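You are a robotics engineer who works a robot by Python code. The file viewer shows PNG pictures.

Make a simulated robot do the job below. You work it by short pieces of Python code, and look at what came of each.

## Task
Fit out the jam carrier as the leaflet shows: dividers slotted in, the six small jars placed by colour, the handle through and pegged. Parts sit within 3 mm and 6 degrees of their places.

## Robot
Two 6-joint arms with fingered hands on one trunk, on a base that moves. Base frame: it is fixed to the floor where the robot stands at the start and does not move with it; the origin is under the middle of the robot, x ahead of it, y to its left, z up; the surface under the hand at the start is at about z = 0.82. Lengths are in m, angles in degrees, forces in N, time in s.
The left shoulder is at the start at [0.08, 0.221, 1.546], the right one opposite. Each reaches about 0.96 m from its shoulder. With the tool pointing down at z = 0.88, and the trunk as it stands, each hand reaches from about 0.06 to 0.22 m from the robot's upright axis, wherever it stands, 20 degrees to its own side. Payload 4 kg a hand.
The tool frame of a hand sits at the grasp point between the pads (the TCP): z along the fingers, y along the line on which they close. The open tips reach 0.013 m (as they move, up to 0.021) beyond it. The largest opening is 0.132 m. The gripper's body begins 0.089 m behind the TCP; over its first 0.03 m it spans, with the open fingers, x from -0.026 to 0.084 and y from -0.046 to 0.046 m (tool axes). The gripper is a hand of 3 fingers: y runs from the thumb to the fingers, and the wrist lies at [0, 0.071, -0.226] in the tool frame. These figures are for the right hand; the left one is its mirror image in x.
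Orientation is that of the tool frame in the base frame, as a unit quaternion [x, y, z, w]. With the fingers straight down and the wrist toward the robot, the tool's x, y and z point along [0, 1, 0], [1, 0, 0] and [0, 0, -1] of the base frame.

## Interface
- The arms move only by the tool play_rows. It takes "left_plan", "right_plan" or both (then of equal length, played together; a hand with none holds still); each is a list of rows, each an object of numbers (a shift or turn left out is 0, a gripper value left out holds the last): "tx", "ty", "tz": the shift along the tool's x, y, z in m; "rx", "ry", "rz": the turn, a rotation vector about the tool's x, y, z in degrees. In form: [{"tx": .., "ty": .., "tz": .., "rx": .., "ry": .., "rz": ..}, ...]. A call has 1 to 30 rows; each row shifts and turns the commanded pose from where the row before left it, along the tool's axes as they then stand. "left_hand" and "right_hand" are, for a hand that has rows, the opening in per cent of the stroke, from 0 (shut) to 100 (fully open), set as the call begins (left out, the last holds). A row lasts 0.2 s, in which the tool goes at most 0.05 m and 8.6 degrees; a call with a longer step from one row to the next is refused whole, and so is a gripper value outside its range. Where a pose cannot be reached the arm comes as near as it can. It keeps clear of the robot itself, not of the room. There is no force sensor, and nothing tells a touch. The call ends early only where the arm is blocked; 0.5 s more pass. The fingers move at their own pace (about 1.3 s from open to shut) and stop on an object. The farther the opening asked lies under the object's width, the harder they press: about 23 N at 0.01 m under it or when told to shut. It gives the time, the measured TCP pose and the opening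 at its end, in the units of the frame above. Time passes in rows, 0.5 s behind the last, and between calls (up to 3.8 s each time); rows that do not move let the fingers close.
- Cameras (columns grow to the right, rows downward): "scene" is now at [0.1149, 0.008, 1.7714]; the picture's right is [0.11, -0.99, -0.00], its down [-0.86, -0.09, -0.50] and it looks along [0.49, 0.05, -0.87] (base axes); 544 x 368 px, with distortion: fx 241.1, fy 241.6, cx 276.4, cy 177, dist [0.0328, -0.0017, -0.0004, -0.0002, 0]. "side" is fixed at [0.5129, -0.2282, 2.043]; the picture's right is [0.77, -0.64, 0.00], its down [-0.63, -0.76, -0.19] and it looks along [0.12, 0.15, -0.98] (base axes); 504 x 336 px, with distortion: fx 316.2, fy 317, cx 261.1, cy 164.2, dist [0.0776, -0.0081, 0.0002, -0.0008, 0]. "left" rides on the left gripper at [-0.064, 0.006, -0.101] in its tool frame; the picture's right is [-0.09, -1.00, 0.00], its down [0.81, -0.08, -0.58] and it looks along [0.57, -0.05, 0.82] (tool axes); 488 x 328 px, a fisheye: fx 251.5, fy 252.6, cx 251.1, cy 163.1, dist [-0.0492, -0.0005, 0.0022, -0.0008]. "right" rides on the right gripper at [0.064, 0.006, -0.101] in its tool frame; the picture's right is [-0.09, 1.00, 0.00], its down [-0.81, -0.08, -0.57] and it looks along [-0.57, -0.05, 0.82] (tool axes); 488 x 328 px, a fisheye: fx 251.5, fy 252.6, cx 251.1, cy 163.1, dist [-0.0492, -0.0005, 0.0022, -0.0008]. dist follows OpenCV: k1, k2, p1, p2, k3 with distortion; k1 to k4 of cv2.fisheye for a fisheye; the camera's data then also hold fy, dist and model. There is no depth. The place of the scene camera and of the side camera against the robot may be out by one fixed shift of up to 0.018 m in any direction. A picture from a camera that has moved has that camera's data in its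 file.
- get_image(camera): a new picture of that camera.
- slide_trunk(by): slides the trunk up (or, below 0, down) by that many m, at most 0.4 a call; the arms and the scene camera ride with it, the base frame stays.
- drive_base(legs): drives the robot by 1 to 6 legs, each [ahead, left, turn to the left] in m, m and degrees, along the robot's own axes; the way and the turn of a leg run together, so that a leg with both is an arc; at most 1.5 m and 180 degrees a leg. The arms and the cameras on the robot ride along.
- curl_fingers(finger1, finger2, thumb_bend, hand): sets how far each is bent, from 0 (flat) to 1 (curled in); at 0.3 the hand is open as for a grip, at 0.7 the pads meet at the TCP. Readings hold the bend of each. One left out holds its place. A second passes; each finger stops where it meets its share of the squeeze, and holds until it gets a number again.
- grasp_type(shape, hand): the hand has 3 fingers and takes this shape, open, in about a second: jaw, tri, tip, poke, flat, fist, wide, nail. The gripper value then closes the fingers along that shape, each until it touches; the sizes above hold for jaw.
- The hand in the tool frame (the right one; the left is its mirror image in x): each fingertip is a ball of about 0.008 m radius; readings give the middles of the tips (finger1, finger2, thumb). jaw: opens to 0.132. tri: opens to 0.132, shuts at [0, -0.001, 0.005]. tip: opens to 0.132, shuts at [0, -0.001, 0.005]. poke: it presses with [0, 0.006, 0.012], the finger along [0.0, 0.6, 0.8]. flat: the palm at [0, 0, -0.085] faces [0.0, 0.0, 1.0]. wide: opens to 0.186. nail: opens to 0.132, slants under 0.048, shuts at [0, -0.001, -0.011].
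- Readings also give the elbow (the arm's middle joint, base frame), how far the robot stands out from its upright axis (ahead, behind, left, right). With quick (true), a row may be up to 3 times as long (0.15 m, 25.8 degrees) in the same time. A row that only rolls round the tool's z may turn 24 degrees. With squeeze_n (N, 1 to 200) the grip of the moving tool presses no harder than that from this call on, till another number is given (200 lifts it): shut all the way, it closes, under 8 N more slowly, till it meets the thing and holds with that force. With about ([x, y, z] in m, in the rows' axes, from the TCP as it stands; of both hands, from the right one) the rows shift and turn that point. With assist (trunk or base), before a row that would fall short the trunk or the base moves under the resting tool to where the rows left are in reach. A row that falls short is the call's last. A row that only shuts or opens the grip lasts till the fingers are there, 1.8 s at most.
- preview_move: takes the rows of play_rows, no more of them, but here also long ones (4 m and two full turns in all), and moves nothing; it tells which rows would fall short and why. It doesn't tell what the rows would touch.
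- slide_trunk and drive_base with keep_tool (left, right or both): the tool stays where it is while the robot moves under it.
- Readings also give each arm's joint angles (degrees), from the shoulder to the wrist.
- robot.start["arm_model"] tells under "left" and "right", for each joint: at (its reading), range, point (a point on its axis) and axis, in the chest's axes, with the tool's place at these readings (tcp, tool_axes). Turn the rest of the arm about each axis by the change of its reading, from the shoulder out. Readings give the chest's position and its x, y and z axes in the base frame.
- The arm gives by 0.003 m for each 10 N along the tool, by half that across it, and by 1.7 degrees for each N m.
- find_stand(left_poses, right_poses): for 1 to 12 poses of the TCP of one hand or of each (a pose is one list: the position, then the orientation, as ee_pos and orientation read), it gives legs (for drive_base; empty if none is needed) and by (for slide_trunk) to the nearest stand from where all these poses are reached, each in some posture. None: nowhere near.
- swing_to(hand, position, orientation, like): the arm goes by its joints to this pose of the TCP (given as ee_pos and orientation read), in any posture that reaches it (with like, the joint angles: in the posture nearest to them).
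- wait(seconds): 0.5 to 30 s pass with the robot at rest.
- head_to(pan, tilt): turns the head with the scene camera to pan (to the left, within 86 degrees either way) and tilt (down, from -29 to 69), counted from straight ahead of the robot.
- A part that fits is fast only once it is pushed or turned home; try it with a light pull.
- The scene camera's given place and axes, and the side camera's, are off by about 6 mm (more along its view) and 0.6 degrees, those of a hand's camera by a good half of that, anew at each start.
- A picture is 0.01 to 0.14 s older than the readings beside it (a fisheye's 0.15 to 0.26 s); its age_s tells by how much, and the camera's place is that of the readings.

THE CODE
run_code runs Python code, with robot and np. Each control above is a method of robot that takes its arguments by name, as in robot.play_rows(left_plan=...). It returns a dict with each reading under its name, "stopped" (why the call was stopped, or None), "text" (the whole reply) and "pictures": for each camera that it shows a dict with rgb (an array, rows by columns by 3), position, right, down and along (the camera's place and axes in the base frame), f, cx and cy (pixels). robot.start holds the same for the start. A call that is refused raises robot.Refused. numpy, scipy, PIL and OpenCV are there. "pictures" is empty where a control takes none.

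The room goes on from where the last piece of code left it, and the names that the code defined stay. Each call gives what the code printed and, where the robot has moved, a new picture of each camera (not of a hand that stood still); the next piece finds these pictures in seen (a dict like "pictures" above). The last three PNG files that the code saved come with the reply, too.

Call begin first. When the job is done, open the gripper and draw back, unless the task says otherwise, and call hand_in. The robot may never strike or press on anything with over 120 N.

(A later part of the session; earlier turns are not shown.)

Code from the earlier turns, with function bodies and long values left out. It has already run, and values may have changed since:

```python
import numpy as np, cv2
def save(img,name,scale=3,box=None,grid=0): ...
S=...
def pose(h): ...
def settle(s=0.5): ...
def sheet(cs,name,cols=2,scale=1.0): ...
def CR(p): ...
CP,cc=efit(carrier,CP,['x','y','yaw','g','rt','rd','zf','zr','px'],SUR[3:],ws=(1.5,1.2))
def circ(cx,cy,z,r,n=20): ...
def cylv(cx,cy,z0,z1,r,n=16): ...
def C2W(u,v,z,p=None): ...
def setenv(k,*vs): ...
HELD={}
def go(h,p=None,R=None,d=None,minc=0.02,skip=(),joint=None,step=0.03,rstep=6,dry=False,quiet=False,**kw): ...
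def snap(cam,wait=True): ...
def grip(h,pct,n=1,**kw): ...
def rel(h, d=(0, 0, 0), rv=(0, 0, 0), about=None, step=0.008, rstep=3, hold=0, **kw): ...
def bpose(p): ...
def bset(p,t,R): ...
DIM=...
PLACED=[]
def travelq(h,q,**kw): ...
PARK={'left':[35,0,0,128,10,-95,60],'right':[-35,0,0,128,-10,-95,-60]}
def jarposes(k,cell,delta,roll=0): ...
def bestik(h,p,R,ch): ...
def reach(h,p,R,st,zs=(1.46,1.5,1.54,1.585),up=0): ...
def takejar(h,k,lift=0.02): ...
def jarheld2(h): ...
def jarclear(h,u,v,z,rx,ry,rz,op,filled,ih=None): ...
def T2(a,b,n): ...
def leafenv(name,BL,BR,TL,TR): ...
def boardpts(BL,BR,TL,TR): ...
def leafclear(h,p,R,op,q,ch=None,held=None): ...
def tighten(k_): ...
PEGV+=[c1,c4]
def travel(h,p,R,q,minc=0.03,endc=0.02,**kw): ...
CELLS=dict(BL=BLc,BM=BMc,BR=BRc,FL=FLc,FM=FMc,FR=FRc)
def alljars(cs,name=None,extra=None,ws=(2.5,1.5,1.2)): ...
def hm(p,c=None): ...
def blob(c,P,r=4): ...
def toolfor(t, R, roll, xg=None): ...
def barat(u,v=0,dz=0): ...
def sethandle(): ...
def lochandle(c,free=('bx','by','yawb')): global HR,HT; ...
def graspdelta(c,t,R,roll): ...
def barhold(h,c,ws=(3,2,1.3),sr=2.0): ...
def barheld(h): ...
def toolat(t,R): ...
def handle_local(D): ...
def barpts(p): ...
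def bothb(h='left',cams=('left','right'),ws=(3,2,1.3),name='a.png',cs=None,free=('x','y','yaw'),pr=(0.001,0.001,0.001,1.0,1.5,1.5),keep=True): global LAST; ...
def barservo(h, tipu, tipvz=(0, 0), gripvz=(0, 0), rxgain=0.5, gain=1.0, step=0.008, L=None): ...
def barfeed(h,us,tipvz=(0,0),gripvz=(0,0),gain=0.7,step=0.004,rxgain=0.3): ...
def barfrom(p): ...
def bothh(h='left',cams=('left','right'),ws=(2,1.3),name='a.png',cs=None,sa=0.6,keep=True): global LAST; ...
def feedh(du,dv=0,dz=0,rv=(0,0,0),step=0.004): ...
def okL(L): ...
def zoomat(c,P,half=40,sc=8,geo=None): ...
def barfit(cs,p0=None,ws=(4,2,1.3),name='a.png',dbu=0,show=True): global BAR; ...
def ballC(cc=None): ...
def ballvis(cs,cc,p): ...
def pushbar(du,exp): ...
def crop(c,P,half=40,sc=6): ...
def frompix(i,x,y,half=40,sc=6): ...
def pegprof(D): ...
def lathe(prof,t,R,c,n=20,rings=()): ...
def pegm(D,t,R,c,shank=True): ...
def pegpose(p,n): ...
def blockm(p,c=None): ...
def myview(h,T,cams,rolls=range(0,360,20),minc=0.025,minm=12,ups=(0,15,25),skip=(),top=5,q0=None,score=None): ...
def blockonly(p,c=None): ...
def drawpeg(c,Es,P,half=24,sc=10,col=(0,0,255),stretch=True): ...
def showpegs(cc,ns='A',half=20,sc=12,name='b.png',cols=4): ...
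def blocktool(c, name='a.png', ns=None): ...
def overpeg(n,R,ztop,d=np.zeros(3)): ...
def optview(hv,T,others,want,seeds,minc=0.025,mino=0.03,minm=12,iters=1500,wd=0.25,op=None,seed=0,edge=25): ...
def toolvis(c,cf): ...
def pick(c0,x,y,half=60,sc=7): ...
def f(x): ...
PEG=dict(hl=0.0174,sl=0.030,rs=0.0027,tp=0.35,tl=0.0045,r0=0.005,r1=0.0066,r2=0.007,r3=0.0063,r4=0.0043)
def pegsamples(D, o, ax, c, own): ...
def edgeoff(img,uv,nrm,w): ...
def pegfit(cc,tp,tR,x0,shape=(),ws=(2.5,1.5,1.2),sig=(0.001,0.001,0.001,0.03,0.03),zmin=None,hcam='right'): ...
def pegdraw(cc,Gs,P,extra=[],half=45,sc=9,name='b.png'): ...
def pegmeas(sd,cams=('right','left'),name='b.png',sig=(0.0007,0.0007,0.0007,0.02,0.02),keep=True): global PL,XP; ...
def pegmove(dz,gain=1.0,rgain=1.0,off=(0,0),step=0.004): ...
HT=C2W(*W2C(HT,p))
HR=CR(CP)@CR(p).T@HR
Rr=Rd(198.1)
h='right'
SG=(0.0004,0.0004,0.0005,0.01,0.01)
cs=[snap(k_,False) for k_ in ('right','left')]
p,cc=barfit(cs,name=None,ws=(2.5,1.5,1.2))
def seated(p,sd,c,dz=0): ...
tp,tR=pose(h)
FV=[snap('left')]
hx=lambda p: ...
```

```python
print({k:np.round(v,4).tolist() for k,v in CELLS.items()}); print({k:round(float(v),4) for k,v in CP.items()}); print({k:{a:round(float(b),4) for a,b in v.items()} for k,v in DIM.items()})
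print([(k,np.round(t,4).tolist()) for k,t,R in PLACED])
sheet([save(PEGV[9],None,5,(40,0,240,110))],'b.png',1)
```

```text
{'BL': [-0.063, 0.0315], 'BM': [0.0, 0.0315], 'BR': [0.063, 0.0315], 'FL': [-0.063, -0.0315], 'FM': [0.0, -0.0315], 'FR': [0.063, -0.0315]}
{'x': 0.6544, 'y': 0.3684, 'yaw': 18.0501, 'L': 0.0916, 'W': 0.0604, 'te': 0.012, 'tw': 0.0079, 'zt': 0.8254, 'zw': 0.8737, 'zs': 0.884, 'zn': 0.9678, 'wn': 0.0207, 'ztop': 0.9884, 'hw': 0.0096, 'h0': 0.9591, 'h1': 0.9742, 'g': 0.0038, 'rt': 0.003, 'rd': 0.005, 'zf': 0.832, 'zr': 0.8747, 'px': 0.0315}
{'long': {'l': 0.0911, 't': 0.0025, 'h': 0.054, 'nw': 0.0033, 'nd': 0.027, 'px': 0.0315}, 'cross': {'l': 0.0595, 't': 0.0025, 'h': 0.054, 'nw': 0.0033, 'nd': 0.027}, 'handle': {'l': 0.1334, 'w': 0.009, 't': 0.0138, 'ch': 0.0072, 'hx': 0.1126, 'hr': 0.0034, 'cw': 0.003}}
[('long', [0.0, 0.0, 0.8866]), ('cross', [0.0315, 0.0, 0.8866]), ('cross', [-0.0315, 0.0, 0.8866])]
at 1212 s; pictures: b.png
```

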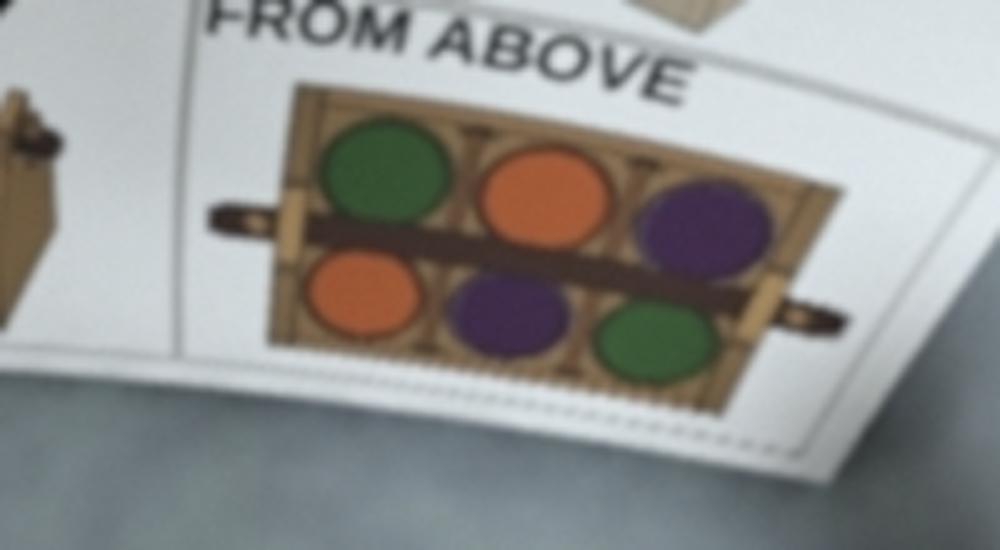

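```python
travelq('right',np.array(PARK['right'],float))
travelq('left',np.array(PARK['left'],float))
grip('left',100,6,squeeze_n=200)
print(S['left_opening'],S['right_opening'])
a0=robot.start['pictures']['side']['rgb']; a1=robot.get_image(camera='side')['pictures']['side']['rgb']
up=lambda a:cv2.resize(a[10:320,70:504],None,fx=2.2,fy=2.2,interpolation=cv2.INTER_CUBIC)
sheet([up(a0),up(a1)],'b.png',2)
```

```text
right t 1221 [ 0.8496 -0.234   1.1828] err [ 0.1 -1.  -6.5] 0.4 deg q [ 35.   0.   0. 128.  10. -95.  60.] m 19 err 0 | leaflet:ttip 44 other:arm/arm 57 carrier:ttip 102
left t 1227 [0.3158 0.694  1.1922] err [1.1 0.5 0.7] 0.4 deg q [ 35.   0.   0. 128.  10. -95.  60.] m 19 err 0 | mill:ttip 31 carrier:ttip 60 handle:ttip 71
0.1316 0.1321
at 1229 s; pictures: scene, right, left, side, b.png
```

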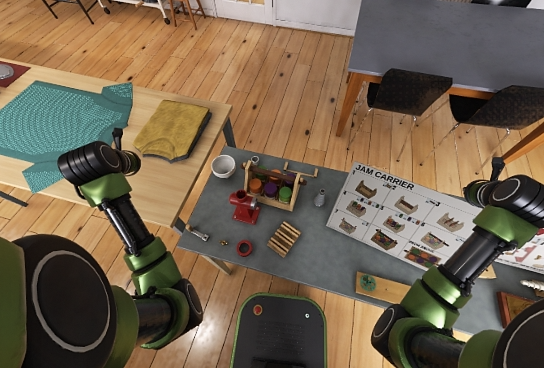

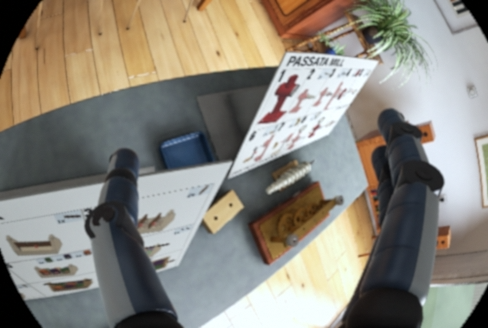

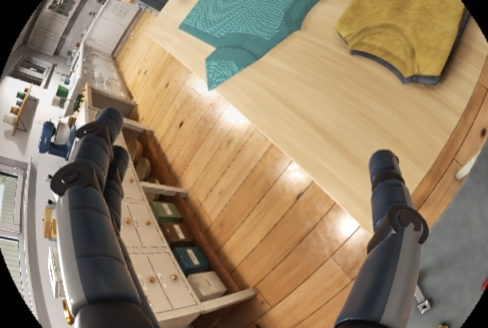

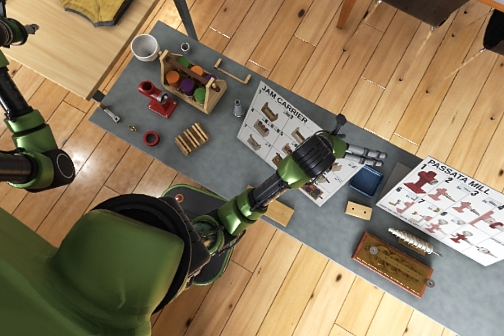

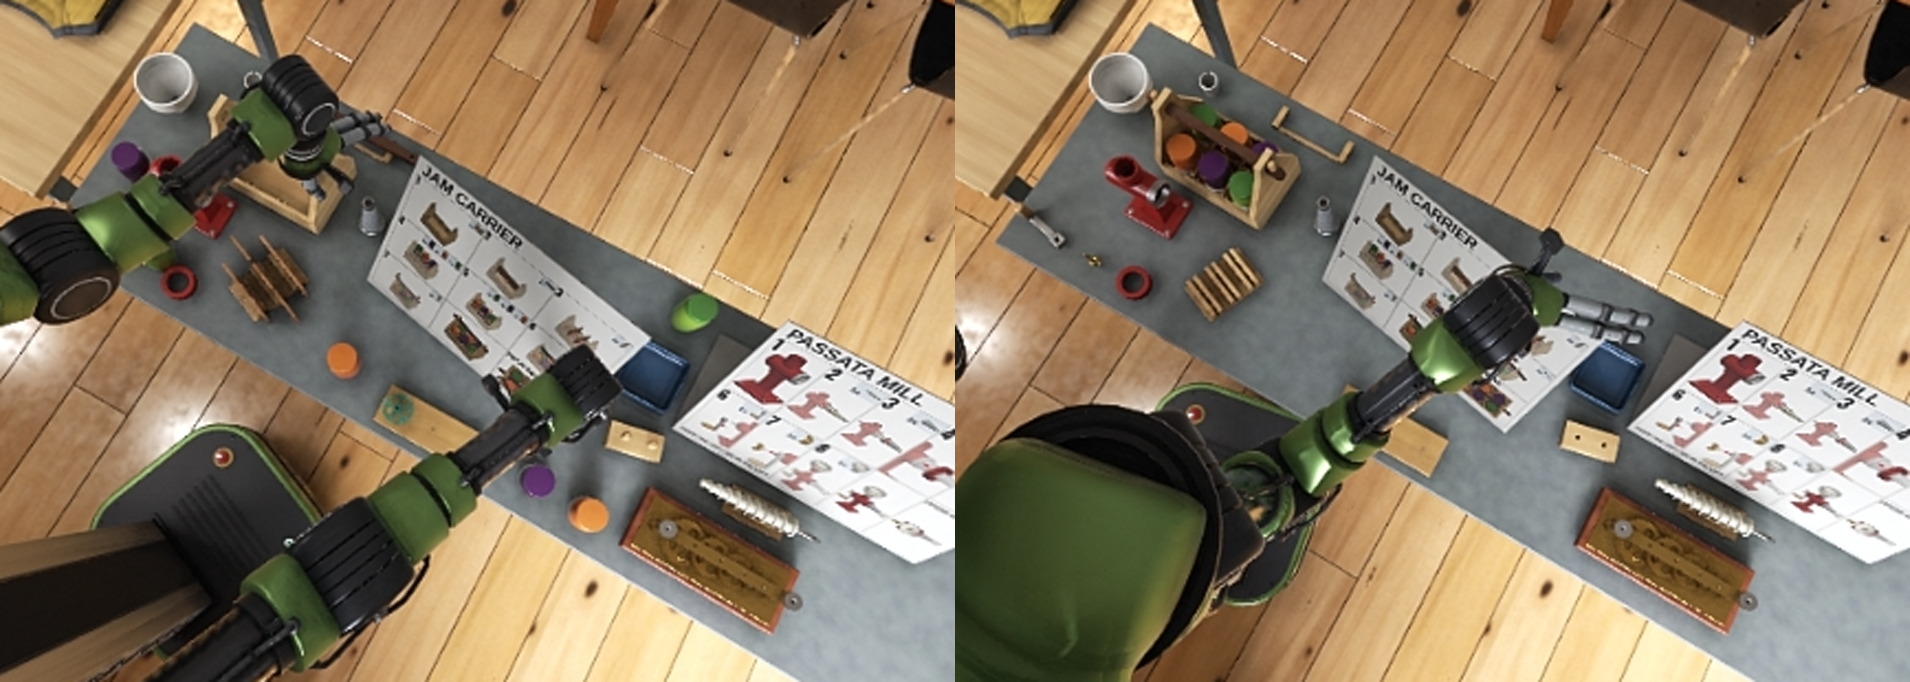

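Request:
hand_in()

```text
Handed in.
```

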